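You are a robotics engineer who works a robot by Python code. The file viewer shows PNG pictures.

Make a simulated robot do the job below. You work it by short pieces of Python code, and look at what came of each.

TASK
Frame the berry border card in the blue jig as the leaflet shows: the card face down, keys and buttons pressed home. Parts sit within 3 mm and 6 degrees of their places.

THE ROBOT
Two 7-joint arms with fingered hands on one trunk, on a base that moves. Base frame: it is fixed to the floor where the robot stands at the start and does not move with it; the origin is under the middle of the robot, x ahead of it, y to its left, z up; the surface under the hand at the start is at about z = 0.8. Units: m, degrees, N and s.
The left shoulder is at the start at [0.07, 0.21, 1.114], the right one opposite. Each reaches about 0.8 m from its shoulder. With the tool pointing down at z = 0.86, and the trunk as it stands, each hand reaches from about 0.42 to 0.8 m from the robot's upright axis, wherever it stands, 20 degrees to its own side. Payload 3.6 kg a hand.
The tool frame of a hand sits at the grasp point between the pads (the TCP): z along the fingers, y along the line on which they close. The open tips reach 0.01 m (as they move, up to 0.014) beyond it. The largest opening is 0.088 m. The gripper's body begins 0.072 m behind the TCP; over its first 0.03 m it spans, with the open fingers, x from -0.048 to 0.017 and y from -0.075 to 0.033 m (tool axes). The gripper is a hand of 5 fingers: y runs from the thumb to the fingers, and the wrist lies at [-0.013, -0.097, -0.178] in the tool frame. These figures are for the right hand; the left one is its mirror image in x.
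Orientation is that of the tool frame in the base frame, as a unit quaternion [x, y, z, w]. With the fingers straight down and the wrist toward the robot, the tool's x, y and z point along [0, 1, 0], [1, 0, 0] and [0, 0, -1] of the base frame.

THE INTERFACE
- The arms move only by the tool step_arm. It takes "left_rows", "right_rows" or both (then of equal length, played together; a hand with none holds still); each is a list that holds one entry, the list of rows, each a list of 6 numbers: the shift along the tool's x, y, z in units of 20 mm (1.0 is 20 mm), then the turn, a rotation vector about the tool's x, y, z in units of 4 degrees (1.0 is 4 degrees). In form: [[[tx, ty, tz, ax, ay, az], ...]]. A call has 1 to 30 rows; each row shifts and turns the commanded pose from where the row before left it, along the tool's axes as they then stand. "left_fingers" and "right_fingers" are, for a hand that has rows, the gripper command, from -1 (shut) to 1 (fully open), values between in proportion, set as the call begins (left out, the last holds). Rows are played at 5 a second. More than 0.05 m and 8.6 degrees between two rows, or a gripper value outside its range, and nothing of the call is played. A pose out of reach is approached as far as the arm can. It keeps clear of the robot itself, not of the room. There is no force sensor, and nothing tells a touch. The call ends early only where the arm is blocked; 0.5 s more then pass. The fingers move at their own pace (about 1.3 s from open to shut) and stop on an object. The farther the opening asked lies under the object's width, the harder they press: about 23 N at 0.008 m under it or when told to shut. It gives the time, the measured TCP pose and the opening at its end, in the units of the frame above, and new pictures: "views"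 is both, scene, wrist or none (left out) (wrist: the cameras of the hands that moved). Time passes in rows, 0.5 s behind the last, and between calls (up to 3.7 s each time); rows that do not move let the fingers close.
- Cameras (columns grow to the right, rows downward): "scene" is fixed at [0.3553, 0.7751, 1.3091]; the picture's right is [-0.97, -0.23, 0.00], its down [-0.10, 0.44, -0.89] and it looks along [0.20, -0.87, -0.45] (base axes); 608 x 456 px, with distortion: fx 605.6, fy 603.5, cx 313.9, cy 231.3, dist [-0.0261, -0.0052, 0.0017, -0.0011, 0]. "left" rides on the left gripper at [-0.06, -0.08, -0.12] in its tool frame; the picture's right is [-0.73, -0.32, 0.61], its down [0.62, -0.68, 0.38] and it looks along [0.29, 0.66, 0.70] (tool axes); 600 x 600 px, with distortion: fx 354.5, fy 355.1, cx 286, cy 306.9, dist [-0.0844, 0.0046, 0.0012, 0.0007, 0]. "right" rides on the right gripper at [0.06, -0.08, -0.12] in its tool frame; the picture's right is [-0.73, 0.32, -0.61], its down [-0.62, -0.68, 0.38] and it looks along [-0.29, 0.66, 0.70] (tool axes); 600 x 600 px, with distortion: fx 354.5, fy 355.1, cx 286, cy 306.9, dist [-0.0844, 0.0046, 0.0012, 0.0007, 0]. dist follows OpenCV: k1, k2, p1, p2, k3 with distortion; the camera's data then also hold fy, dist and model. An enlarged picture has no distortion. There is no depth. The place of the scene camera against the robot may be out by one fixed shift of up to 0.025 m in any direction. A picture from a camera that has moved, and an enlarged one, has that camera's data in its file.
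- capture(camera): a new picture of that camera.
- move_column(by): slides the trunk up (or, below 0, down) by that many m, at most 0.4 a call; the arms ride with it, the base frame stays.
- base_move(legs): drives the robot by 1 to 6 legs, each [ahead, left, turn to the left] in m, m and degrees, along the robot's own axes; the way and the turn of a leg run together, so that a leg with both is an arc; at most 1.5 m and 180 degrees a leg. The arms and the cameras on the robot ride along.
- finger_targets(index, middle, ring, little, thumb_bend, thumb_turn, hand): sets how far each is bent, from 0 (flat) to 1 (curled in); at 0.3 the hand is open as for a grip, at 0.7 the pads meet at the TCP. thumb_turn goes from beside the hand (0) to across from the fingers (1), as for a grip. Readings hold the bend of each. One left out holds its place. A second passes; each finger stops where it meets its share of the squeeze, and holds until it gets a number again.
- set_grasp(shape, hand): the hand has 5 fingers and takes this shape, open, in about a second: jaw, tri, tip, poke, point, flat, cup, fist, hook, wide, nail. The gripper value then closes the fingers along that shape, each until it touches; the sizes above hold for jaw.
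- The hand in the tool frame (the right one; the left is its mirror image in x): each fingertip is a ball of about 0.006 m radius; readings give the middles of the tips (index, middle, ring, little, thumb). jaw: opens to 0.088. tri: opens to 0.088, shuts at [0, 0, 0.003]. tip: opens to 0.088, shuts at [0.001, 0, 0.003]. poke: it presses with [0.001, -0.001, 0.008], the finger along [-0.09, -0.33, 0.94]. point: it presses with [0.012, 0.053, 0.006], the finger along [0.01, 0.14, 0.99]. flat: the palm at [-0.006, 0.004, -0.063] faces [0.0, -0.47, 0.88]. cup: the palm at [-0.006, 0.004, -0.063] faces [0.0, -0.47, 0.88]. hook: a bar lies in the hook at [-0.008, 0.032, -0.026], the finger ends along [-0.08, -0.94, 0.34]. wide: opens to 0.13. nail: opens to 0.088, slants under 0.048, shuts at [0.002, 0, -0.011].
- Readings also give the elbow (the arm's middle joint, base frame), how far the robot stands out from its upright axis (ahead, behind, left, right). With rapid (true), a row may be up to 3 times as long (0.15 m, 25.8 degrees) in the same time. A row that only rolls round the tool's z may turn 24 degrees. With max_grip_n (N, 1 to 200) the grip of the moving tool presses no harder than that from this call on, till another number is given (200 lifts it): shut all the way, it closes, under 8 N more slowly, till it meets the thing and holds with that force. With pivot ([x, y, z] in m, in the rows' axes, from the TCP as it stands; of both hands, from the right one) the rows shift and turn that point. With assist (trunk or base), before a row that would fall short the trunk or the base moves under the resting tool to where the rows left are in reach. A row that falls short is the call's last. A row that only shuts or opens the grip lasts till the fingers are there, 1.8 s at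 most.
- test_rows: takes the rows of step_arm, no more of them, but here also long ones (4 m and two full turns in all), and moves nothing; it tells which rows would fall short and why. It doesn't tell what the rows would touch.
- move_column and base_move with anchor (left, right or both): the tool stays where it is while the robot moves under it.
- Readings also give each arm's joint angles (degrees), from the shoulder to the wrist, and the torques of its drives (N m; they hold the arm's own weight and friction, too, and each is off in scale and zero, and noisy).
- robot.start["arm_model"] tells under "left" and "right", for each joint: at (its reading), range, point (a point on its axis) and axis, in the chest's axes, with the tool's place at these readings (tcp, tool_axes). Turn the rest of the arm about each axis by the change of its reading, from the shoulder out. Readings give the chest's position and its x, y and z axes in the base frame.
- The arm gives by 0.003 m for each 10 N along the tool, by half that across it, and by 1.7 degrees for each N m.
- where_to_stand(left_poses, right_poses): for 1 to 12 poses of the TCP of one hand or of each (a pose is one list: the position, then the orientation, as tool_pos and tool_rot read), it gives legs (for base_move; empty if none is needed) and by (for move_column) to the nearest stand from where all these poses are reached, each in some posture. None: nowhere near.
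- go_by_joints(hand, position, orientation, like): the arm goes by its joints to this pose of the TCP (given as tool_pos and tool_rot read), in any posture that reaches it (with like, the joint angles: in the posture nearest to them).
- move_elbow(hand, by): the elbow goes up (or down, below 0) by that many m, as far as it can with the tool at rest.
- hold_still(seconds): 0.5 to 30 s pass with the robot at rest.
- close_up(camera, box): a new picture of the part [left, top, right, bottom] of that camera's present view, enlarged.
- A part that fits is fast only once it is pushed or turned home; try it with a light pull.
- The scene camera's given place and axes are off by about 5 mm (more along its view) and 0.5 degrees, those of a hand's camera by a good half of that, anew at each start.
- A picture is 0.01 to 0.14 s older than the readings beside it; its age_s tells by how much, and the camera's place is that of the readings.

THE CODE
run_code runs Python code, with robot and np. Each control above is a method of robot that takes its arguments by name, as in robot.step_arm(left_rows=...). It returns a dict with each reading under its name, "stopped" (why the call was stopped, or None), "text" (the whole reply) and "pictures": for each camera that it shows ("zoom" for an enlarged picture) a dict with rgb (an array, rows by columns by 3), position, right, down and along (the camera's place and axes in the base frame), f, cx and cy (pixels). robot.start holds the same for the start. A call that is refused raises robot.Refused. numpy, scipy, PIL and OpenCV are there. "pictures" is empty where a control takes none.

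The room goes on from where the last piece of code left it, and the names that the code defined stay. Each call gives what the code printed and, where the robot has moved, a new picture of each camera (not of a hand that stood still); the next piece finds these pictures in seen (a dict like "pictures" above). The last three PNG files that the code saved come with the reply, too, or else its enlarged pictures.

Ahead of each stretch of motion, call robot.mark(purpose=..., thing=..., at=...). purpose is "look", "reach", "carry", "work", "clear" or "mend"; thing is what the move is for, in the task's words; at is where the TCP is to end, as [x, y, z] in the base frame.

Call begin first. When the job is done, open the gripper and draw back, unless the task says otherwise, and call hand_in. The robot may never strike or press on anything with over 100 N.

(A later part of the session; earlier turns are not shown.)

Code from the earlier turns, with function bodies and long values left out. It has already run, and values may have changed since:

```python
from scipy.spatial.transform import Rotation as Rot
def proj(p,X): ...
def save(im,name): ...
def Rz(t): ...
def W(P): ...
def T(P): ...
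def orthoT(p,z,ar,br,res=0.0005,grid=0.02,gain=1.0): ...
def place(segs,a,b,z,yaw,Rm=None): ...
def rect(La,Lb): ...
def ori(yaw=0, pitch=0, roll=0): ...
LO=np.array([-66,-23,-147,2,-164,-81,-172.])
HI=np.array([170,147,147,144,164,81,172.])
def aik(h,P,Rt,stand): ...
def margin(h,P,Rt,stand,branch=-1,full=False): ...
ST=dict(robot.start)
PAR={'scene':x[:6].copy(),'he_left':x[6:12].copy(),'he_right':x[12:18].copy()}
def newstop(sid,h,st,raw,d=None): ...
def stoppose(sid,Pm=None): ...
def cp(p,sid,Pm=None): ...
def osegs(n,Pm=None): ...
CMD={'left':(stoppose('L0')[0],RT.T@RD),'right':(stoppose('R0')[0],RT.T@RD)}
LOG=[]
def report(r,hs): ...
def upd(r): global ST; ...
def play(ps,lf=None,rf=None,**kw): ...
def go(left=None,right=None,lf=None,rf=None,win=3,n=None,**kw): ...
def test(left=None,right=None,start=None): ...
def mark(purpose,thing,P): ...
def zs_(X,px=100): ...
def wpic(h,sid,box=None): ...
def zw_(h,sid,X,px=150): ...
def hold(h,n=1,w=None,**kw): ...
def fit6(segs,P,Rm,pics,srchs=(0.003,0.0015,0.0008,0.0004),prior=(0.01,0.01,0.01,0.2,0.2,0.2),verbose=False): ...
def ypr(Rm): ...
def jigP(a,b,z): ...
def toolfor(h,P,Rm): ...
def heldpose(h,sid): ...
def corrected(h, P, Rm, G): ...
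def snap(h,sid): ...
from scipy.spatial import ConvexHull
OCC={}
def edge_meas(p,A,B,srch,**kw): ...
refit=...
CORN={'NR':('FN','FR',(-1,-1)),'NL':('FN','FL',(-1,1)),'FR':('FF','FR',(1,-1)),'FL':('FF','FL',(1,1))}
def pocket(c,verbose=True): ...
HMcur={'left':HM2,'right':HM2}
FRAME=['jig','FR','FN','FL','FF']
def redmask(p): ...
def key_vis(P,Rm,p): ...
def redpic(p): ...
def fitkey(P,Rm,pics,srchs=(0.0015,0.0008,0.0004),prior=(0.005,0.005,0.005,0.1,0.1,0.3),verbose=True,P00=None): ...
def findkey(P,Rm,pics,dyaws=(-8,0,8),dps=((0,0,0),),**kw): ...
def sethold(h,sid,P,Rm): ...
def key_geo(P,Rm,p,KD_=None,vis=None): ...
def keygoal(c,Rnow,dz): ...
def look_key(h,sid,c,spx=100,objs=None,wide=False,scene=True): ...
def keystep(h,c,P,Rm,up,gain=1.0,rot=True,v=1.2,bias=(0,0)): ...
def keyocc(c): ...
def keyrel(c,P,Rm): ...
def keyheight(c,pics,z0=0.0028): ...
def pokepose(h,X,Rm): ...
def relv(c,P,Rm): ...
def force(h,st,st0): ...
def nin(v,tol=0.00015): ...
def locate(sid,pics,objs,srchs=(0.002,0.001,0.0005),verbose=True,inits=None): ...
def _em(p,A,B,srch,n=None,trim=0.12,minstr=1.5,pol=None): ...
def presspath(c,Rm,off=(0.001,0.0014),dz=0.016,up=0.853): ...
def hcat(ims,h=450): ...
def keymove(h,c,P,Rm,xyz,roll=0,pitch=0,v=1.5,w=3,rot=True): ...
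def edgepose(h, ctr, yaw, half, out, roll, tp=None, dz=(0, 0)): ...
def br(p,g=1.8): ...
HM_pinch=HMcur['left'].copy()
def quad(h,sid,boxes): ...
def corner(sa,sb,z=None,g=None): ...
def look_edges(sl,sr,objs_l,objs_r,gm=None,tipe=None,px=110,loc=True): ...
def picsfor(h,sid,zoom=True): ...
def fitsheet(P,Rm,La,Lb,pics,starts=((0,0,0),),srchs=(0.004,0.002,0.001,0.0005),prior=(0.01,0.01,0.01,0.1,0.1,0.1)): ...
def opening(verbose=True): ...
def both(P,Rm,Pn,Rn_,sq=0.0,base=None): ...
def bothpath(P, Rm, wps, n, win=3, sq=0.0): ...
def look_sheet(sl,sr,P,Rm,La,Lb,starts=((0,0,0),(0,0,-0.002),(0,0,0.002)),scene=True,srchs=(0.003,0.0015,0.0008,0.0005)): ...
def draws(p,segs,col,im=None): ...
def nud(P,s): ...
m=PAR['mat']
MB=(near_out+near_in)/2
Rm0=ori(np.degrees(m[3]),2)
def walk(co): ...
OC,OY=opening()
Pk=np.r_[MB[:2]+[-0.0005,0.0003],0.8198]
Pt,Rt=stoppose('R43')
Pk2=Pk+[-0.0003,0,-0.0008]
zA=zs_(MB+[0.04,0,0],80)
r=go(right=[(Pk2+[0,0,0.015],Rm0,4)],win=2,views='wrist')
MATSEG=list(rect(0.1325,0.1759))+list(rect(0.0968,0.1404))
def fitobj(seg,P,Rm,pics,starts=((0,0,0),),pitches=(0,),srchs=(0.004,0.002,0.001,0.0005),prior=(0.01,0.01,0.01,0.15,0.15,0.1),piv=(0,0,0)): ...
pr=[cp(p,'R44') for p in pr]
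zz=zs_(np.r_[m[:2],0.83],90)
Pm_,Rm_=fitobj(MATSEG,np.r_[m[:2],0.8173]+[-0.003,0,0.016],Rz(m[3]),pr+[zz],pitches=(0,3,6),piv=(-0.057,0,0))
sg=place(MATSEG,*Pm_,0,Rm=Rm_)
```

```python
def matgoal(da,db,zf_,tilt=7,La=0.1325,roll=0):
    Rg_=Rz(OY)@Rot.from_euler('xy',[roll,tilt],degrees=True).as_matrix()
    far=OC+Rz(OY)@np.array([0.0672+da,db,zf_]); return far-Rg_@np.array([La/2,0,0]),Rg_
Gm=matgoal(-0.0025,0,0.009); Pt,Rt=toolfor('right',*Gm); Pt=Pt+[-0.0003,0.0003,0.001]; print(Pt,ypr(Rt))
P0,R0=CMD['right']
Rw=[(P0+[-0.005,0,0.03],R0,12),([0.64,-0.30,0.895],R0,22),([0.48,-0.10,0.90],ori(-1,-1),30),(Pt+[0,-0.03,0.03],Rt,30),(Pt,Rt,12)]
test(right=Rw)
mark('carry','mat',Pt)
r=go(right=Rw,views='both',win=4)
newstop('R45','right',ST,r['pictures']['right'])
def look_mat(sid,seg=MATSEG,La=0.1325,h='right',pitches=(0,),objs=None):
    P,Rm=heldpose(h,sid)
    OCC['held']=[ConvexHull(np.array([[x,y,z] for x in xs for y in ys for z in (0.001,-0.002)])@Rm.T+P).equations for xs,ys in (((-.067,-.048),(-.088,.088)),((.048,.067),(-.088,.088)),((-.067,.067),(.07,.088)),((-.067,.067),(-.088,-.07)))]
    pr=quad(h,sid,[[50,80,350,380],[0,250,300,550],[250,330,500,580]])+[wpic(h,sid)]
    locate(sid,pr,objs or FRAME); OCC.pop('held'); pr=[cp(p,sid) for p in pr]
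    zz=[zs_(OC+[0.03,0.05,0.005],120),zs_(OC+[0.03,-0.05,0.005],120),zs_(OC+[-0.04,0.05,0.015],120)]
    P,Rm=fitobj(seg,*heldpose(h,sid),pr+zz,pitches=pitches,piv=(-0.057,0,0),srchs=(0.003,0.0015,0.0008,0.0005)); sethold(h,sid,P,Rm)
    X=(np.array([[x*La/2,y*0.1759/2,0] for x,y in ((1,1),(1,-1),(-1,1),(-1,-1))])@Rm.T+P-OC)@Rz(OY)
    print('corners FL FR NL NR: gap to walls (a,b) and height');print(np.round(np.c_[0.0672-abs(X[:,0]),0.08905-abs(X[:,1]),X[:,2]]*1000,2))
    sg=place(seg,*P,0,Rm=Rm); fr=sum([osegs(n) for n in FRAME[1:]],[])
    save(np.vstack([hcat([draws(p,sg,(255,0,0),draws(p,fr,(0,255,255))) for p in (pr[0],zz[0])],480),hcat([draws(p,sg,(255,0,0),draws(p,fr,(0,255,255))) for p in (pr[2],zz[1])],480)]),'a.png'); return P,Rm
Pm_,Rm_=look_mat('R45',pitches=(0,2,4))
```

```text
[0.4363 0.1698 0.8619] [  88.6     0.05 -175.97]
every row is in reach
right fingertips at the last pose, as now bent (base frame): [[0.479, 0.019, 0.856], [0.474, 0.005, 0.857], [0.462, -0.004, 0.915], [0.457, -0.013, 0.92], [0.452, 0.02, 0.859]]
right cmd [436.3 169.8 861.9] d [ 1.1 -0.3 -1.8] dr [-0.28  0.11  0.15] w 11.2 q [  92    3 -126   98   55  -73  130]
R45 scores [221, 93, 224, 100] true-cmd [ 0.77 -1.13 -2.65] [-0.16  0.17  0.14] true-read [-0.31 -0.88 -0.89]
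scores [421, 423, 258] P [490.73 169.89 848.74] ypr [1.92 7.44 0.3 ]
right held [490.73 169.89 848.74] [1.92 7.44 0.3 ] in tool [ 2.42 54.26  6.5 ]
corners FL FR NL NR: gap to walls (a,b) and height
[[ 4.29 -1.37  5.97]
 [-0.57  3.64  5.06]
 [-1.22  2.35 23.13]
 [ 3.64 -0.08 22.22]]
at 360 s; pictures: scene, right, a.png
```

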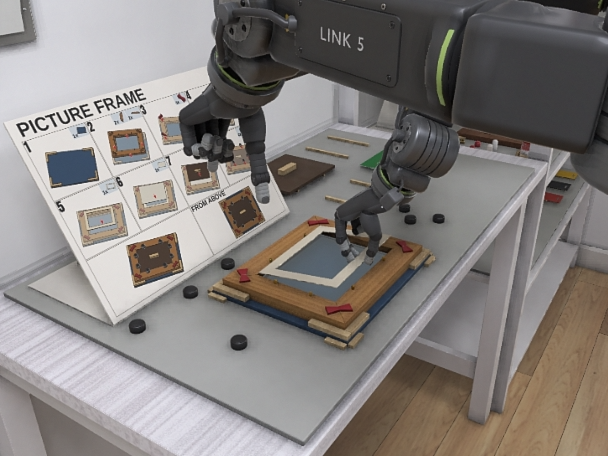

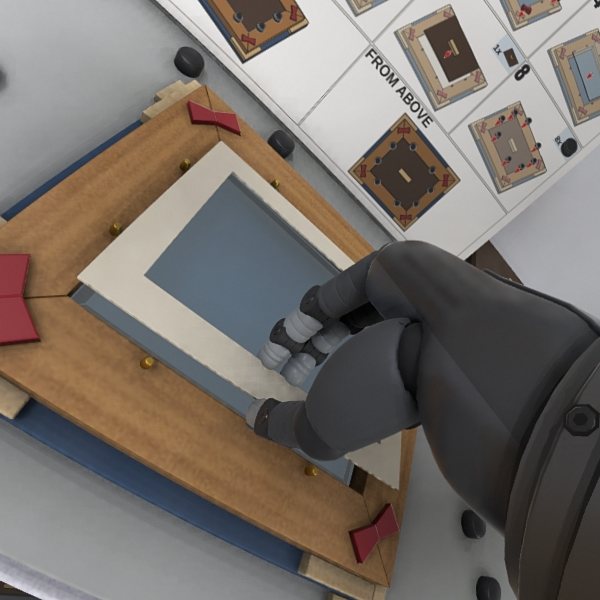

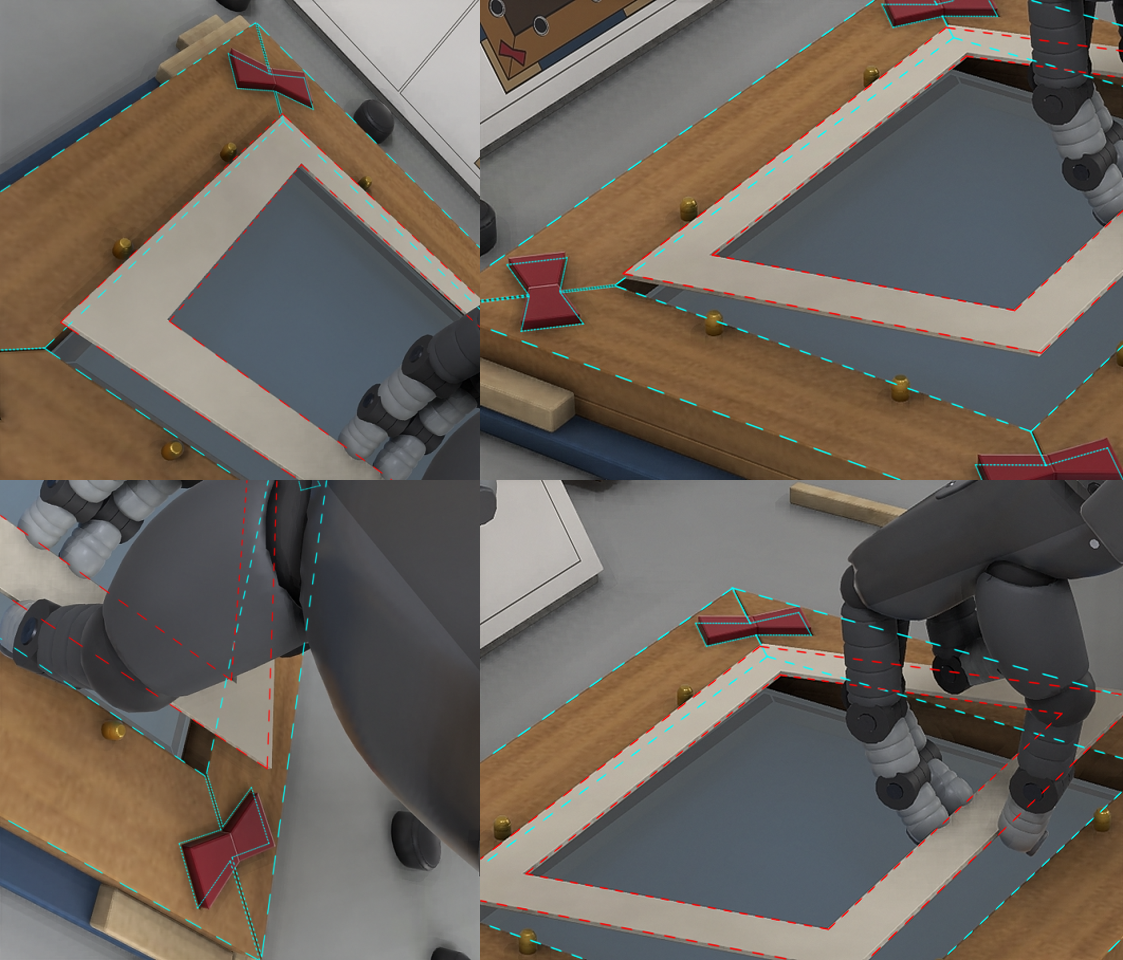

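```python
Pc,Rc=corrected('right',Pm_,Rm_,matgoal(-0.0022,0,0.0022,7.3))
r=go(right=[(Pc,Rc,1.5,0.8)],win=1,views='wrist'); newstop('R46','right',ST,r['pictures']['right'])
Pm_,Rm_=look_mat('R46')
```

```text
right cmd [435.9 170.7 858.2] d [ 1.5 -0.  -2.3] dr [-0.13 -0.24  0.09] w 11.2 q [  91    2 -127   97   56  -74  132]
R46 scores [154, 185, 107, 78] true-cmd [ 0.76 -1.45 -2.79] [-0.14 -0.18  0.07] true-read [-0.73 -1.44 -0.45]
scores [399] P [489.84 168.76 845.85] ypr [0.27 7.53 0.7 ]
right held [489.84 168.76 845.85] [0.27 7.53 0.7 ] in tool [ 2.25 53.66  6.14]
corners FL FR NL NR: gap to walls (a,b) and height
[[ 2.56  1.62  3.58]
 [ 2.93  0.59  1.46]
 [ 0.48  1.55 20.95]
 [ 0.11  0.66 18.83]]
at 365 s; pictures: scene, right, a.png
```

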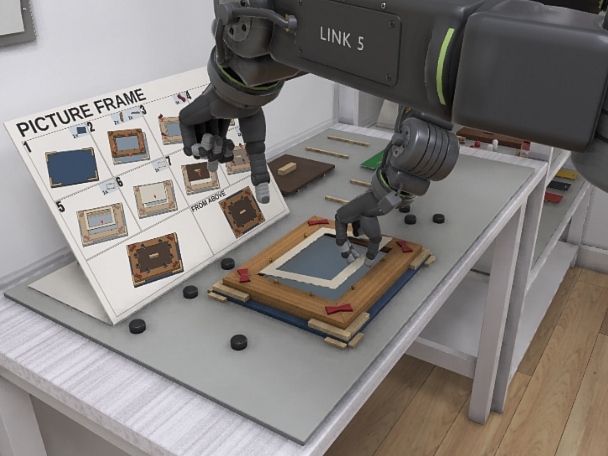

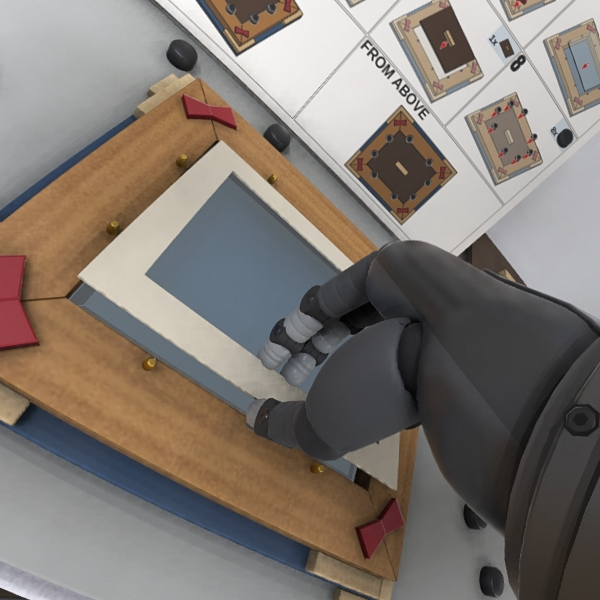

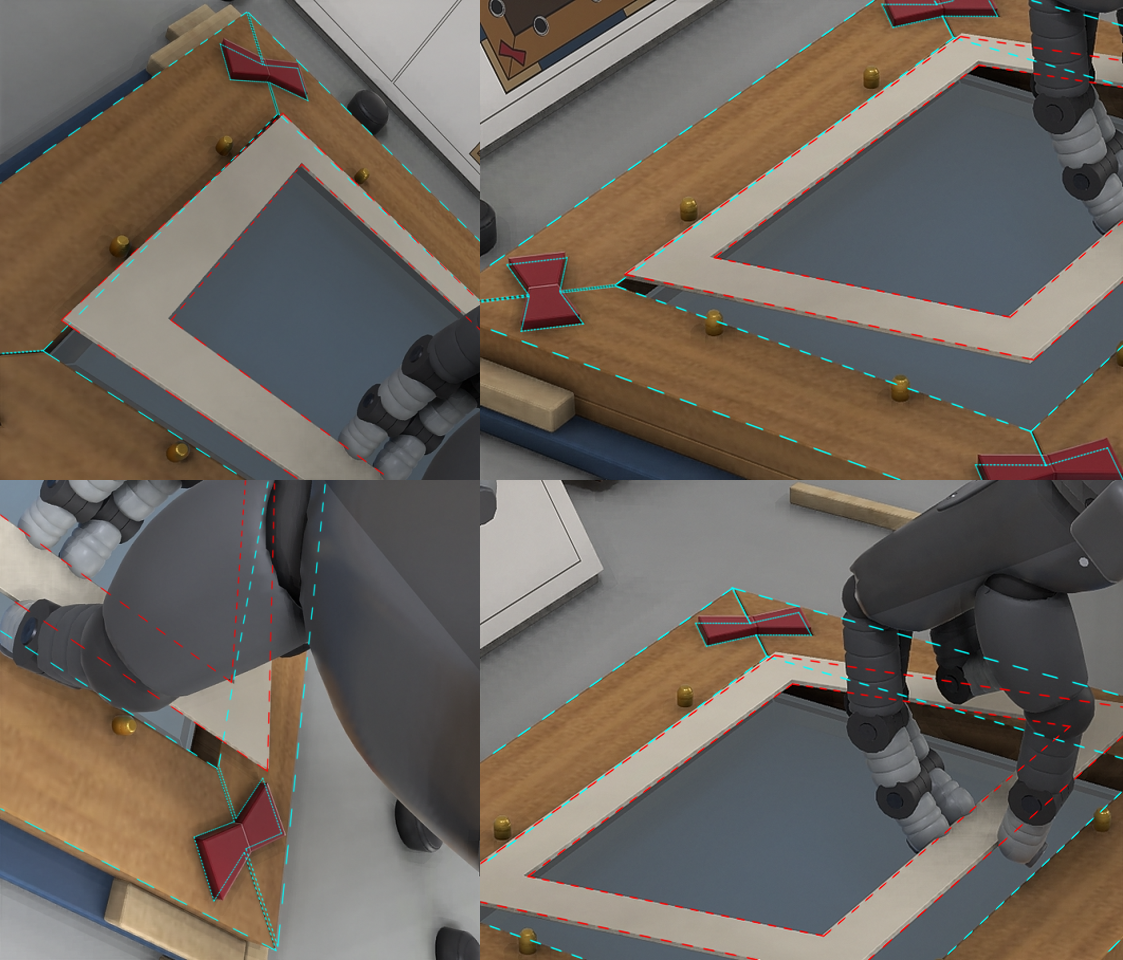

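```python
P0,R0=CMD['right']
mark('carry','mat',P0+[0.0024,0.0005,-0.0105])
r=go(right=[(P0+[0.0003,0.0005,-0.004],R0,2),(P0+[0.0024,0.0005,-0.0105],R0,2.3)],win=1,views='wrist'); newstop('R47','right',ST,r['pictures']['right'])
Pm_,Rm_=look_mat('R47')
```

```text
right cmd [438.3 171.2 847.7] d [ 0.  -0.5 -1.3] dr [-0.25 -0.01  0.09] w 12.5 q [  90    2 -127   95   55  -73  132]
R47 scores [221, 179, 220, 170] true-cmd [ 0.22 -1.51 -1.83] [-0.24  0.02  0.14] true-read [ 0.18 -1.01 -0.49]
scores [383] P [492.23 170.13 835.88] ypr [0.15 7.88 0.16]
right held [492.23 170.13 835.88] [0.15 7.88 0.16] in tool [ 3.16 54.19  6.35]
corners FL FR NL NR: gap to walls (a,b) and height
[[ 0.14  0.39 -7.6 ]
 [ 0.67  1.81 -8.1 ]
 [ 3.01  0.05 10.56]
 [ 2.49  2.15 10.06]]
at 370 s; pictures: scene, right, a.png
```

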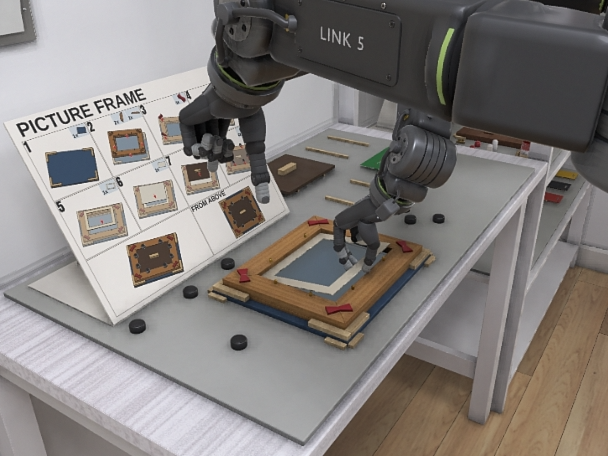

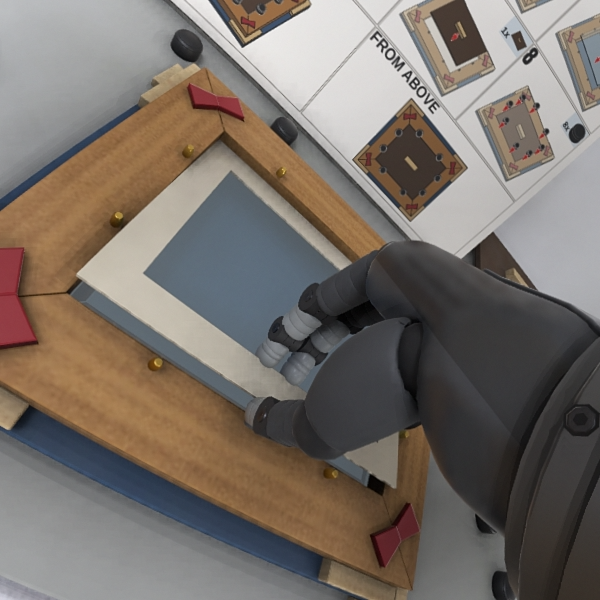

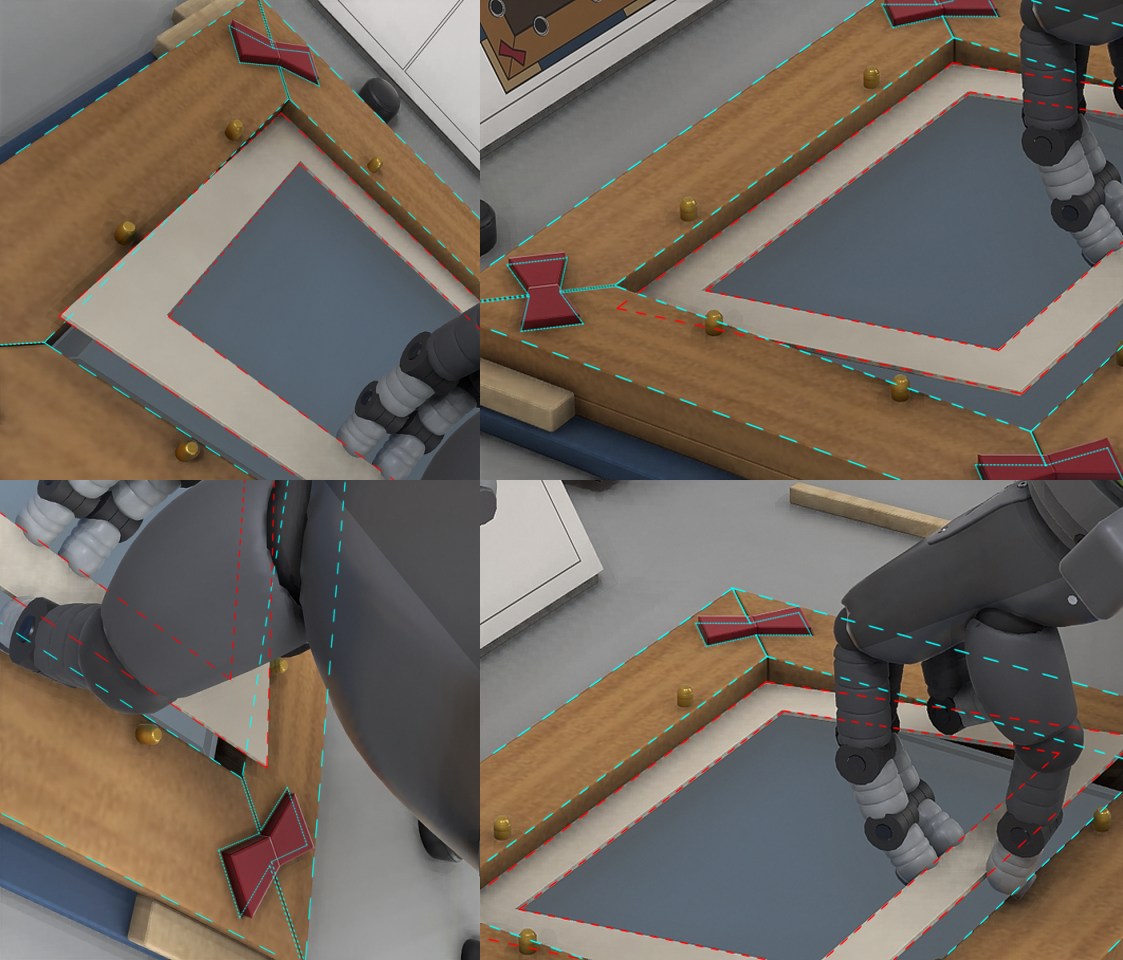

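```python
P0,R0=CMD['right']
r=go(right=[(P0+[0.0002,-0.0012,-0.001],R0,1.0)],win=1)
mark('clear','mat',P0+[0,0,0.03])
r=hold('right',2,0.030,views='wrist'); newstop('R48','right',ST,r['pictures']['right'])
save(hcat([zs_(OC,190)['rgb'],zw_('right','R48',OC+[-0.06,0.06,0],300)['rgb']],500),'a.png')
```

```text
right cmd [438.5 170.  846.7] d [ 0.5 -1.7 -0.6] dr [-0.25 -0.01  0.09] w 12.5 q [  90    2 -127   96   55  -73  132]
right cmd [438.5 170.  846.7] d [ 0.6 -1.7 -0.6] dr [-0.25 -0.01  0.09] w 29.5 q [  90    2 -127   96   55  -73  132]
at 374 s; pictures: scene, right, a.png
```

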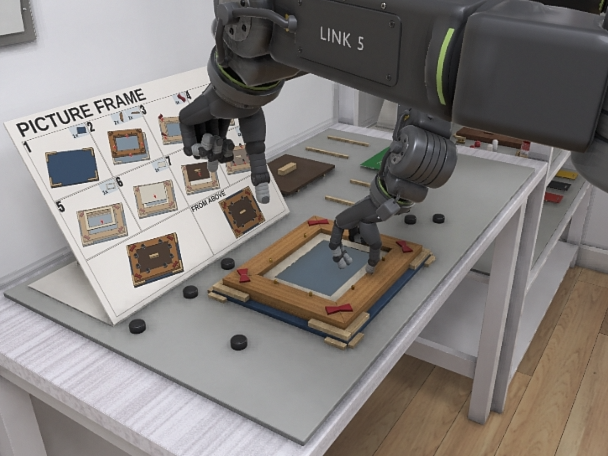

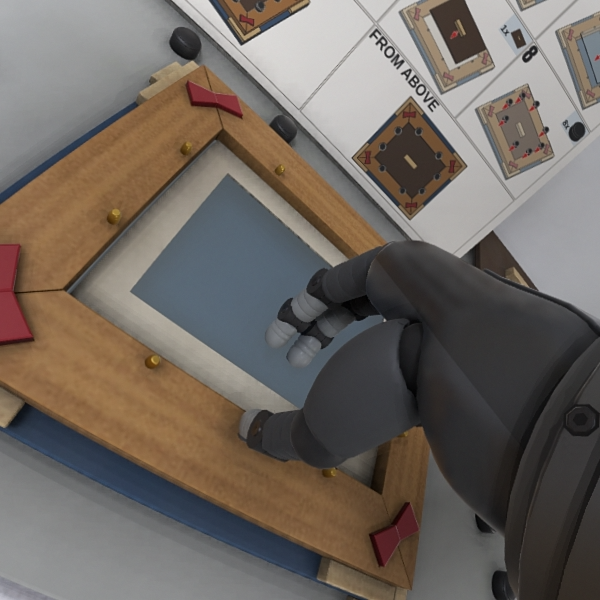

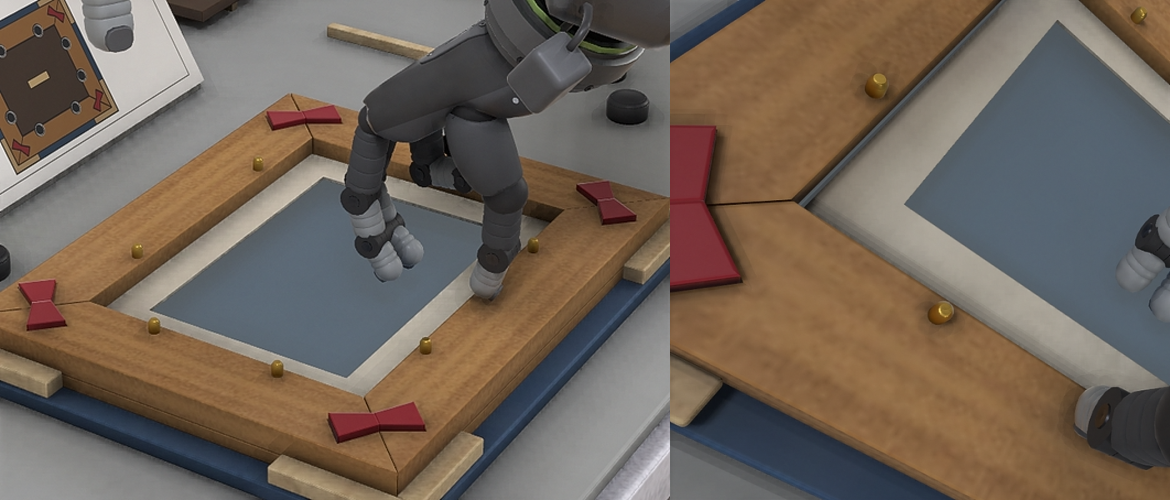

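```python
am=robot.start['arm_model']['left']; ax7=np.array(am['axis'][6]); print('joint7 axis in tool',np.round(np.array(am['tool_axes'])@ax7,3))
def face(yaw,p,thumb_up): return ori(yaw,90-p)@(Rz(np.pi) if thumb_up else np.eye(3))
PK=np.array([0.603,-0.270,0.845]); PLc=np.array([0.491,0.245,0.86]); PRS=np.array([0.603,-0.418,0.815])
def mg(h,P,Rm,stand):
    a=[margin(h,P,Rm,stand,branch=b_,full=True) for b_ in (-1,1)]; return a
for stand in [(0,0,19.2),(0,0.06,10),(0,0,0),(0,0,-12),(0,-0.05,-12),(0,-0.1,-10),(0,-0.15,0),(0,-0.2,0),(0,-0.25,10)]:
    for cz in (1.05,1.13,1.22):
        s_=stand+(cz,); f_=lambda P,Rm,h='left':'/'.join('%3d'%x[0] for x in mg(h,P,Rm,s_))
        print(s_,'pickA',f_(PK,face(-90,50,0)),'placeA',f_(PLc+[0,0,0.005],face(-90,18,1)),'| pickB',f_(PK,face(-90,22,1)),'placeB',f_(PLc,face(-90,48,0)),f_(PLc+[0,-0.04,0.08],face(-90,45,0)),'| press',f_(PRS,ori(0,10),'right'),'hold',f_(np.array([0.491,0.11,0.835]),ori(40,20),'right'))
```

```text
joint7 axis in tool [ 0.    -0.602 -0.799]
(0, 0, 19.2, 1.05) pickA -99/-99 placeA  15/ 17 | pickB -99/-99 placeB  -3/ -2   3/  4 | press  44/ 38 hold  16/  4
(0, 0, 19.2, 1.13) pickA -99/-99 placeA  20/ 22 | pickB -99/-99 placeB  -8/ -8   1/  3 | press  51/ 32 hold  23/ -8
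(0, 0, 19.2, 1.22) pickA -99/-99 placeA  22/ 24 | pickB -99/-99 placeB -99/-99  -4/ -3 | press  63/ 28 hold  32/ -7
(0, 0.06, 10, 1.05) pickA -99/-99 placeA  24/ 24 | pickB -99/-99 placeB  10/ 14  13/ 19 | press  48/ 30 hold  17/  8
(0, 0.06, 10, 1.13) pickA -99/-99 placeA  28/ 28 | pickB -99/-99 placeB   7/ 11  13/ 18 | press  61/ 12 hold  24/ -1
(0, 0.06, 10, 1.22) pickA -99/-99 placeA  31/ 31 | pickB -99/-99 placeB   1/  3  10/ 14 | press  49/ 49 hold  36/  0
(0, 0, 0, 1.05) pickA -99/-99 placeA  17/ 17 | pickB -99/-99 placeB   4/  7   8/ 12 | press  45/ 26 hold  32/ 10
(0, 0, 0, 1.13) pickA -99/-99 placeA  24/ 24 | pickB -99/-99 placeB   3/  5   8/ 12 | press  52/ 34 hold  33/ -1
(0, 0, 0, 1.22) pickA -99/-99 placeA  29/ 30 | pickB -99/-99 placeB  -2/ -1   6/  9 | press  53/ 32 hold  38/ -9
(0, 0, -12, 1.05) pickA  18/ 18 placeA  22/ 28 | pickB  17/ 17 placeB   4/  8   8/ 13 | press  46/ 23 hold  28/ 14
(0, 0, -12, 1.13) pickA -99/-99 placeA  23/ 26 | pickB   5/  5 placeB   3/  6   8/ 13 | press  51/ 28 hold  28/  3
(0, 0, -12, 1.22) pickA -99/-99 placeA  33/ 33 | pickB -99/-99 placeB   0/  1   7/ 11 | press  39/ 27 hold  25/ -4
(0, -0.05, -12, 1.05) pickA  33/ 34 placeA  17/ 24 | pickB  28/ 28 placeB  -2/ -1   1/  4 | press  44/ 35 hold  19/ 16
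(0, -0.05, -12, 1.13) pickA  16/ 16 placeA  23/ 29 | pickB  27/ 27 placeB  -4/ -2   1/  4 | press  48/ 36 hold  19/  4
(0, -0.05, -12, 1.22) pickA -99/-99 placeA  26/ 29 | pickB   4/  4 placeB  -9/ -9   0/  1 | press  47/ 30 hold  16/ -8
(0, -0.1, -10, 1.05) pickA  31/ 39 placeA  13/ 18 | pickB  30/ 30 placeB -11/-11  -5/ -5 | press  40/ 37 hold  12/ 12
(0, -0.1, -10, 1.13) pickA  25/ 25 placeA  18/ 23 | pickB  33/ 33 placeB -14/-14  -6/ -5 | press  45/ 26 hold  11/  6
(0, -0.1, -10, 1.22) pickA -99/-99 placeA  20/ 22 | pickB  23/ 23 placeB -99/-99  -8/ -8 | press  52/ 17 hold   9/ -5
(0, -0.15, 0, 1.05) pickA  24/ 25 placeA   6/  9 | pickB  25/ 25 placeB -27/-27 -16/-16 | press  33/ 28 hold  15/ 14
(0, -0.15, 0, 1.13) pickA -99/-99 placeA   9/  9 | pickB  24/ 24 placeB -99/-99 -17/-17 | press  38/ 16 hold  14/  8
(0, -0.15, 0, 1.22) pickA -99/-99 placeA  12/ 14 | pickB -99/-99 placeB -99/-99 -26/-26 | press  45/  5 hold  11/  0
(0, -0.2, 0, 1.05) pickA  22/ 27 placeA  -1/  0 | pickB  27/ 27 placeB -99/-99 -30/-30 | press  31/ 25 hold   4/  4
(0, -0.2, 0, 1.13) pickA  13/ 13 placeA   2/  2 | pickB  30/ 30 placeB -99/-99 -36/-36 | press  33/ 13 hold   3/  2
(0, -0.2, 0, 1.22) pickA -99/-99 placeA   0/  1 | pickB  21/ 21 placeB -99/-99 -99/-99 | press  40/  1 hold  -1/ -3
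(0, -0.25, 10, 1.05) pickA -99/-99 placeA -99/-99 | pickB  20/ 21 placeB -99/-99 -99/-99 | press  24/ 21 hold   7/  7
(0, -0.25, 10, 1.13) pickA -99/-99 placeA -99/-99 | pickB  19/ 19 placeB -99/-99 -99/-99 | press  28/  9 hold   5/  5
(0, -0.25, 10, 1.22) pickA -99/-99 placeA -99/-99 | pickB -99/-99 placeB -99/-99 -99/-99 | press  32/ -2 hold   0/ -2
at 374 s; pictures: none, as the robot has not moved
```

```python
def posture(h,P,Rm,stand,q3=-97,branch=-1,like=None):
    r_=aik(h,P,Rm,stand)
    if r_ is None: return None
    Q,el=r_; mm=np.minimum(Q-LO,HI-Q); mm[:,3]=np.minimum(Q[:,3]-15,HI[3]-Q[:,3]); mm=mm.min(1)
    cost=(abs(Q[:,2]-q3) if like is None else np.linalg.norm(Q-like,axis=1))+np.where(Q[:,5]*branch>=-5,0,1000)+np.maximum(0,8-mm)*10
    i=np.argmin(cost); return Q[i],el[i],mm[i]
def wristpt(h,P,Rm): return np.array(P)+Rm@np.array([0.013 if h=='left' else -0.013,-0.097,-0.178])
def shelfgap(el,wr):
    X=el+(wr-el)*np.linspace(0,1,20)[:,None]; return np.hypot(np.maximum(0,0.32-X[:,0]),np.maximum(0,X[:,1]+0.555)).min()
print([ (np.round(s[h+'_joint angles'][2]),np.round(T(s[h+'_elbow']),2).tolist()) for _,s in LOG[-60::8] for h in ('right',)])
PK=np.array([0.603,-0.283,0.845]); PU=np.array([0.603,-0.30,0.905]); PLc=np.array([0.491,0.243,0.862])
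for stand in [(0,0,-15),(0,0,-20),(0,-0.03,-15),(0,-0.05,-12),(0,-0.05,-18),(0,-0.08,-12),(0,-0.08,-18)]:
    for cz in (1.04,1.09,1.14):
        s_=stand+(cz,); out=[]
        for P_,R_ in ((PK,face(-90,57,0)),(PU,face(-90,45,0)),(PLc,face(-90,15,1))):
            a_=posture('left',P_,R_,s_); out.append('none' if a_ is None else '%d q4=%d elz=%.2f'%(a_[2],a_[0][3],a_[1][2]))
        for yw_ in (0,-30):
            a_=posture('right',PRS,ori(yw_,12),s_); out.append('R%d m%d gap %.2f'%(yw_,a_[2],shelfgap(a_[1],wristpt('right',PRS,ori(yw_,12)))))
        a_=posture('right',np.array([0.491,0.11,0.835]),ori(50,20),s_); out.append('hold %d'%a_[2])
        print(s_,' | '.join(out))
```

```text
[(np.float64(-102.0), [0.36, -0.37, 1.16]), (np.float64(-102.0), [0.37, -0.37, 1.16]), (np.float64(-98.0), [0.4, -0.07, 1.12]), (np.float64(-98.0), [0.3, -0.43, 1.19]), (np.float64(-98.0), [0.3, -0.44, 1.19]), (np.float64(-98.0), [0.3, -0.43, 1.18]), (np.float64(-95.0), [0.39, -0.28, 1.1]), (np.float64(-127.0), [0.42, -0.06, 1.22])]
(0, 0, -15, 1.04) 10 q4=39 elz=0.99 | 9 q4=41 elz=1.03 | 10 q4=103 elz=1.03 | R0 m47 gap 0.10 | R-30 m24 gap 0.13 | hold 26
(0, 0, -15, 1.09) 11 q4=29 elz=1.01 | 10 q4=33 elz=1.05 | 18 q4=101 elz=1.08 | R0 m51 gap 0.10 | R-30 m27 gap 0.13 | hold 26
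(0, 0, -15, 1.14) none | none | 8 q4=98 elz=1.26 | R0 m50 gap 0.11 | R-30 m31 gap 0.14 | hold 25
(0, 0, -20, 1.04) 14 q4=51 elz=0.99 | 10 q4=52 elz=0.98 | 11 q4=105 elz=1.05 | R0 m48 gap 0.11 | R-30 m26 gap 0.14 | hold 20
(0, 0, -20, 1.09) 9 q4=44 elz=1.01 | 7 q4=47 elz=1.05 | 20 q4=103 elz=1.10 | R0 m49 gap 0.11 | R-30 m30 gap 0.14 | hold 20
(0, 0, -20, 1.14) 9 q4=33 elz=1.03 | 8 q4=38 elz=1.07 | 28 q4=100 elz=1.15 | R0 m43 gap 0.12 | R-30 m34 gap 0.15 | hold 19
(0, -0.03, -15, 1.04) 8 q4=48 elz=0.99 | 8 q4=50 elz=1.04 | 8 q4=99 elz=1.04 | R0 m46 gap 0.08 | R-30 m19 gap 0.11 | hold 20
(0, -0.03, -15, 1.09) 10 q4=41 elz=1.01 | 9 q4=45 elz=1.05 | 16 q4=97 elz=1.09 | R0 m47 gap 0.09 | R-30 m23 gap 0.12 | hold 20
(0, -0.03, -15, 1.14) 11 q4=28 elz=1.03 | 9 q4=34 elz=1.07 | 10 q4=94 elz=1.26 | R0 m47 gap 0.09 | R-30 m27 gap 0.12 | hold 20
(0, -0.05, -12, 1.04) 8 q4=47 elz=0.99 | 12 q4=49 elz=0.98 | 6 q4=95 elz=1.04 | R0 m42 gap 0.07 | R-30 m16 gap 0.09 | hold 21
(0, -0.05, -12, 1.09) 11 q4=40 elz=1.01 | 8 q4=43 elz=1.00 | 7 q4=93 elz=1.23 | R0 m46 gap 0.07 | R-30 m20 gap 0.10 | hold 20
(0, -0.05, -12, 1.14) 9 q4=24 elz=1.03 | 12 q4=32 elz=1.07 | 18 q4=89 elz=1.12 | R0 m47 gap 0.08 | R-30 m24 gap 0.10 | hold 20
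(0, -0.05, -18, 1.04) 12 q4=59 elz=0.99 | 8 q4=60 elz=1.04 | 7 q4=97 elz=1.06 | R0 m44 gap 0.08 | R-30 m19 gap 0.11 | hold 13
(0, -0.05, -18, 1.09) 7 q4=53 elz=1.01 | 10 q4=56 elz=1.06 | 12 q4=95 elz=1.09 | R0 m48 gap 0.08 | R-30 m23 gap 0.11 | hold 13
(0, -0.05, -18, 1.14) 9 q4=44 elz=1.03 | 11 q4=48 elz=1.08 | 20 q4=92 elz=1.13 | R0 m50 gap 0.09 | R-30 m27 gap 0.12 | hold 12
(0, -0.08, -12, 1.04) 13 q4=54 elz=0.98 | 9 q4=55 elz=1.04 | 9 q4=90 elz=1.08 | R0 m41 gap 0.05 | R-30 m12 gap 0.08 | hold 15
(0, -0.08, -12, 1.09) 9 q4=48 elz=1.01 | 10 q4=50 elz=1.06 | 8 q4=88 elz=1.08 | R0 m45 gap 0.06 | R-30 m16 gap 0.08 | hold 15
(0, -0.08, -12, 1.14) 11 q4=37 elz=1.03 | 10 q4=42 elz=1.08 | 15 q4=84 elz=1.12 | R0 m48 gap 0.06 | R-30 m20 gap 0.09 | hold 14
(0, -0.08, -18, 1.04) 9 q4=64 elz=0.99 | 11 q4=66 elz=1.05 | 8 q4=92 elz=1.08 | R0 m40 gap 0.06 | R-30 m15 gap 0.09 | hold 8
(0, -0.08, -18, 1.09) 12 q4=59 elz=1.01 | 13 q4=61 elz=1.07 | 10 q4=90 elz=1.10 | R0 m45 gap 0.07 | R-30 m19 gap 0.09 | hold 8
(0, -0.08, -18, 1.14) 7 q4=51 elz=1.03 | 14 q4=55 elz=1.09 | 17 q4=86 elz=1.14 | R0 m49 gap 0.07 | R-30 m23 gap 0.10 | hold 7
at 374 s; pictures: none, as the robot has not moved
```

```python
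SA=(0,0,-19,1.11)
for nm,P_,R_ in (('pre',PK+[0,0.05,0.03],face(-90,57,0)),('pick',PK,face(-90,57,0)),('up',PU,face(-90,45,0)),('air',[0.55,-0.15,1.02],face(-90,45,0)),('air2',[0.52,0.10,1.0],face(-90,5,1)),('hover',PLc+[0,0,0.04],face(-90,15,1)),('place',PLc,face(-90,15,1))):
    Q,el=aik('left',np.array(P_),R_,SA); mm=np.minimum(Q-LO,HI-Q).min(1); ok=(mm>3)&(Q[:,2]<0)
    print(nm,'wrist',np.round(wristpt('left',P_,R_),3))
    for br_ in (-1,1):
        idx=np.where(ok&(Q[:,5]*br_>0))[0]
        for t3 in (-60,-80,-100,-120):
            if len(idx):
                i=idx[np.argmin(abs(Q[idx,2]-t3))]
                if abs(Q[i,2]-t3)<8: print('   ',np.round(Q[i]).astype(int),'el',np.round(el[i],2),'m',int(mm[i]))
print(ST['left_joint angles'])
```

```text
pre wrist [ 0.616 -0.055  0.971]
    [ 62  18 -61  57 117 -44 -66] el [0.41 0.16 0.98] m 37
    [ 71  21 -82  57 141 -36 -76] el [0.43 0.16 1.02] m 22
    [ 76  21 -92  57 156 -34 -83] el [0.43 0.16 1.04] m 7
    [  90   17 -124   57 -156  -34 -109] el [0.44 0.14 1.1 ] m 8
    [ 62  18 -61  57 -63  44 114] el [0.41 0.16 0.98] m 37
    [ 71  21 -82  57 -39  36 104] el [0.43 0.16 1.02] m 44
    [ 79  21 -98  57 -16  33  93] el [0.43 0.16 1.05] m 44
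    [  88   18 -119   57   17   33   75] el [0.44 0.15 1.09] m 28
pick wrist [ 0.616 -0.105  0.941]
    [ 63   5 -60  38 120 -45 -77] el [0.4  0.09 0.99] m 28
    [ 70   8 -80  38 143 -40 -83] el [0.41 0.09 1.01] m 20
    [  83    5 -124   38 -156  -38 -107] el [0.42 0.08 1.06] m 8
    [ 63   5 -60  38 -60  45 103] el [0.4  0.09 0.99] m 28
    [ 70   8 -80  38 -37  40  97] el [0.41 0.09 1.01] m 30
    [ 76   8 -99  38 -10  37  87] el [0.42 0.09 1.03] m 30
    [  82    6 -119   38   18   38   76] el [0.42 0.08 1.05] m 27
up wrist [ 0.616 -0.106  0.962]
    [ 64   7 -60  42 134 -42 -84] el [0.4  0.1  0.99] m 29
    [ 71   9 -79  42 160 -38 -94] el [0.42 0.1  1.02] m 3
    [  85    7 -119   42 -145  -40 -117] el [0.43 0.09 1.07] m 19
    [ 64   7 -60  42 -46  42  96] el [0.4  0.1  0.99] m 29
    [ 71   9 -79  42 -20  38  86] el [0.42 0.1  1.02] m 32
    [ 78   9 -99  42   8  37  74] el [0.42 0.1  1.04] m 32
    [  85    7 -119   42   35   40   63] el [0.43 0.09 1.07] m 27
air wrist [0.563 0.044 1.077]
    [ 67  44 -63  94 129 -33 -54] el [0.41 0.29 1.03] m 34
    [ 76  47 -76  94 145 -28 -65] el [0.41 0.3  1.06] m 18
    [ 106   44 -119   94 -150  -27 -115] el [0.42 0.28 1.16] m 13
    [ 67  44 -63  94 -51  33 126] el [0.41 0.29 1.03] m 46
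    [ 76  47 -76  94 -35  28 115] el [0.41 0.3  1.06] m 50
    [ 92  47 -98  94  -3  24  91] el [0.42 0.3  1.11] m 48
    [ 106   44 -119   94   30   27   65] el [0.42 0.28 1.16] m 27
air2 wrist [0.507 0.269 1.112]
    [ 105   86 -105  111  130  -59  122] el [0.28 0.45 1.11] m 22
    [ 105   86 -105  111  -50   59  -58] el [0.28 0.45 1.11] m 22
hover wrist [0.478 0.39  1.042]
    [ 33 103 -56 105 138 -57  92] el [0.22 0.47 1.16] m 23
    [ 69 100 -85 105 129 -63  98] el [0.21 0.47 1.12] m 17
    [  90  101 -103  105  125  -66  101] el [0.21 0.48 1.1 ] m 14
    [ 109  102 -118  105  121  -70  103] el [0.2  0.48 1.08] m 11
    [ 33 103 -56 105 -42  57 -88] el [0.22 0.47 1.16] m 23
    [ 69 100 -85 105 -51  63 -82] el [0.21 0.47 1.12] m 17
    [  90  101 -103  105  -55   66  -79] el [0.21 0.48 1.1 ] m 14
    [ 109  102 -118  105  -59   70  -77] el [0.2  0.48 1.08] m 11
place wrist [0.478 0.39  1.002]
    [ 29 100 -57 102 138 -53  88] el [0.23 0.47 1.14] m 26
    [ 51  98 -76 102 133 -56  92] el [0.23 0.47 1.13] m 24
    [  78   98 -100  102  128  -59   95] el [0.22 0.47 1.11] m 21
    [ 102   99 -120  102  124  -62   98] el [0.21 0.47 1.09] m 18
    [ 29 100 -57 102 -42  53 -92] el [0.23 0.47 1.14] m 27
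    [ 51  98 -76 102 -47  56 -88] el [0.23 0.47 1.13] m 24
    [  78   98 -100  102  -52   59  -85] el [0.22 0.47 1.11] m 21
    [ 102   99 -120  102  -56   62  -82] el [0.21 0.47 1.09] m 18
[91.3, 62.3, -87.9, 98.5, 93.1, -55.8, -3.7]
at 374 s; pictures: none, as the robot has not moved
```

```python
P0,R0=CMD['right']; Pu=np.array([0.50,0.10,1.02])
mark('clear','mat',Pu)
Rw=[(P0+[0,0,0.03],R0,12),(Pu,ori(18,5),35)]
test(right=Rw)
r=go(right=Rw,rf=0.0,views='both',max_grip_n=10); newstop('R49','right',ST,r['pictures']['right'])
zz=[zs_(OC+[0.03,0.05,-0.005],120),zs_(OC+[0.03,-0.05,-0.005],120),zs_(OC+[-0.04,0.0,-0.005],120)]
sp=[zs_(pocket(c,False)[0],110) for c in CORN]+[zs_(jigP(0,0,0.83),250)]
refit(FRAME[1:],sp,srchs=(0.0012,0.0005)); OC,OY=opening()
pr=quad('right','R49',[[0,200,300,500]])+[wpic('right','R49')]; locate('R49',pr,FRAME); pr=[cp(p,'R49') for p in pr]
Pm_,Rm_=fitobj(MATSEG,OC+[0,0,-0.0088],Rz(OY),zz+pr,srchs=(0.002,0.001,0.0005)); print(np.round((Pm_-OC)*1000,2))
zS=zs_(np.array([0.66,-0.24,0.815]),170)
save(hcat([draws(sp[-1],place(MATSEG,*Pm_,0,Rm=Rm_),(255,0,0)),zS['rgb']],600),'a.png')
```

```text
every row is in reach
right fingertips at the last pose, as now bent (base frame): [[0.527, -0.063, 1.018], [0.527, -0.078, 1.018], [0.495, -0.091, 1.064], [0.493, -0.1, 1.07], [0.484, -0.07, 1.014]]
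right cmd [ 500.  100. 1020.] d [ 1.1  0.2 -1.7] dr [-0.26  0.14  0.14] w 0.0 q [ 117   26 -127  120   53  -63  109]
opening [491.1  169.25 834.65] yaw 0.29 size 134.37 x 178.08 [np.float64(0.3), np.float64(0.23), np.float64(0.32), np.float64(0.32)]
R49 scores [128, 128, 124, 121] true-cmd [ 1.1  -1.11 -1.66] [-0.17  0.18  0.06] true-read [-0.03 -1.29  0.04]
scores [288] P [491.42 169.32 826.44] ypr [ 0.44 -0.05 -0.12]
[ 0.33  0.07 -8.21]
at 381 s; pictures: scene, right, a.png
```

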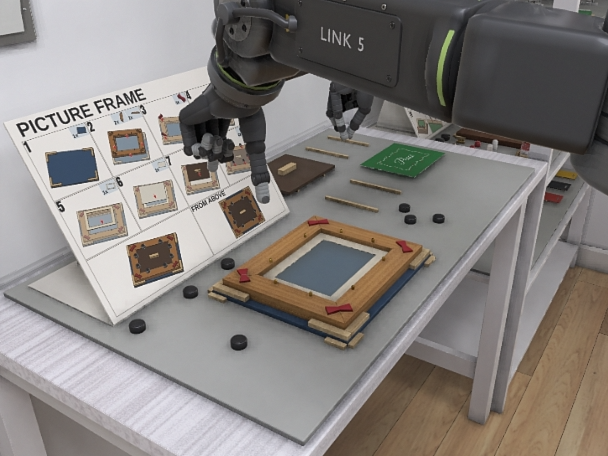

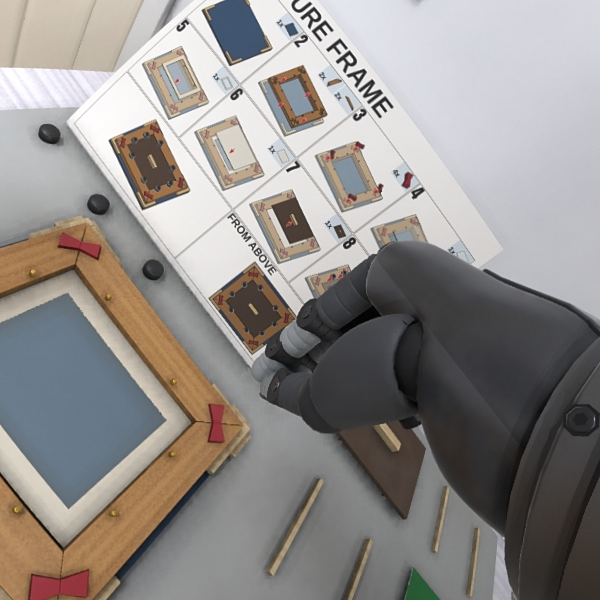

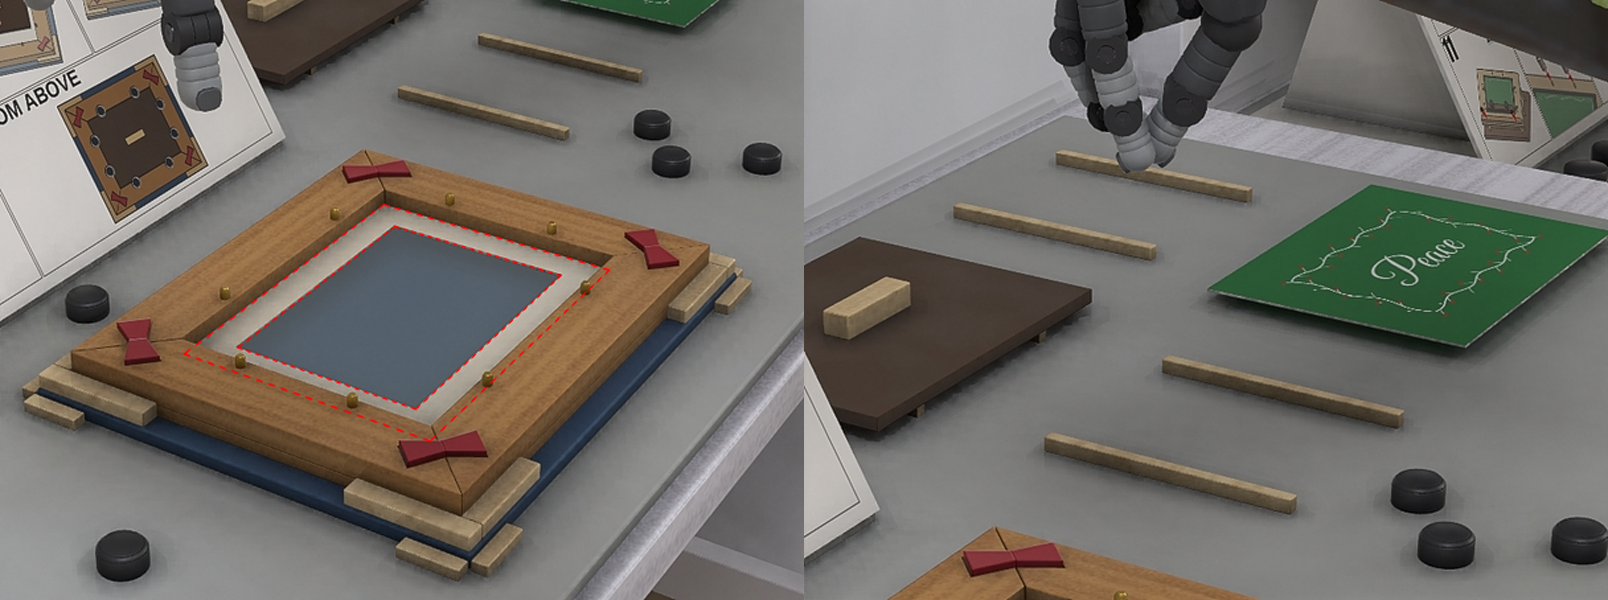

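```python
im=orthoT(zS,0.816,(0.50,0.86),(-0.46,-0.02),res=0.0005,gain=1.3); save(im,'a.png')
```

```text
at 381 s; pictures: a.png
```

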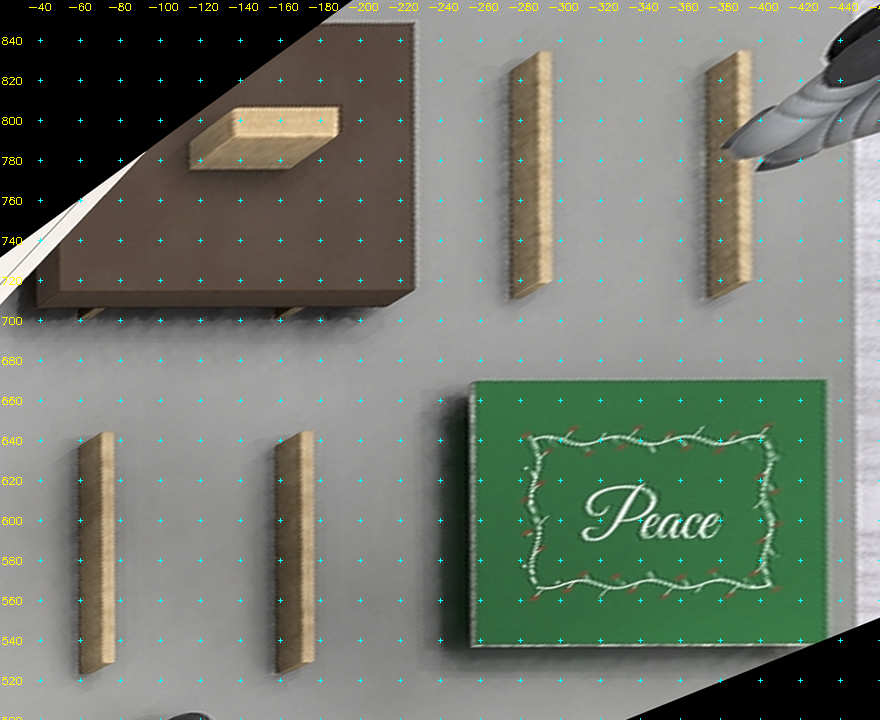

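```python
def stand():
    x,y,hd=ST['robot x, y, heading']; return np.r_[T([x,y,0])[:2],hd+19.2,ST['chest position'][2]]
def ride(s0,s1,dz=0):
    dR=Rz(np.radians(s1[2]-s0[2]))
    for h in CMD: CMD[h]=(np.r_[s1[:2],dz]+dR@(CMD[h][0]-np.r_[s0[:2],0]),dR@CMD[h][1])
s0=stand(); print(s0)
mark('reach','card',[0.46,-0.23,0.91])
r=upd(robot.base_move(legs=[[0,0,-38.2]])); s1=stand(); print(s1,r['stopped']); ride(s0,s1); report(r,['left','right'])
r=upd(robot.move_column(by=float(1.112-s1[3]))); s2=stand(); print(s2); ride(s1,s2,1.112-s1[3]); report(r,['left','right'])
snap('left','L60'); snap('right','R50'); save(hcat([robot.capture(camera='scene')['pictures']['scene']['rgb'],wpic('left','L60')['rgb'],wpic('right','R50')['rgb']],500),'a.png')
```

```text
[ 0.0024  0.0005 18.9     1.2234]
[ -0.0033  -0.0001 -19.3      1.2245] None
left cmd [ 607.9   52.8 1070. ] d [ 4.7 -1.8 -2.3] dr [-0.31 -0.15 -0.31] w 75.9 q [ 92  62 -88  98  93 -56  -4]
right cmd [ 449.3 -229.6 1020. ] d [ 5.4 -1.9 -1.8] dr [-0.17  0.25 -0.15] w 0.0 q [ 117   26 -127  120   53  -63  109]
[ -0.0033  -0.0001 -19.3      1.1129]
left cmd [607.9  52.8 957.5] d [ 3.6 -0.1 -2.1] dr [-0.31 -0.15 -0.31] w 75.9 q [ 91  62 -87  98  93 -56  -4]
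right cmd [ 449.3 -229.6  907.5] d [ 4.5 -3.3 -1. ] dr [-0.09  0.17 -0.14] w 0.0 q [ 118   26 -128  120   53  -63  109]
at 386 s; pictures: scene, right, left, a.png
```

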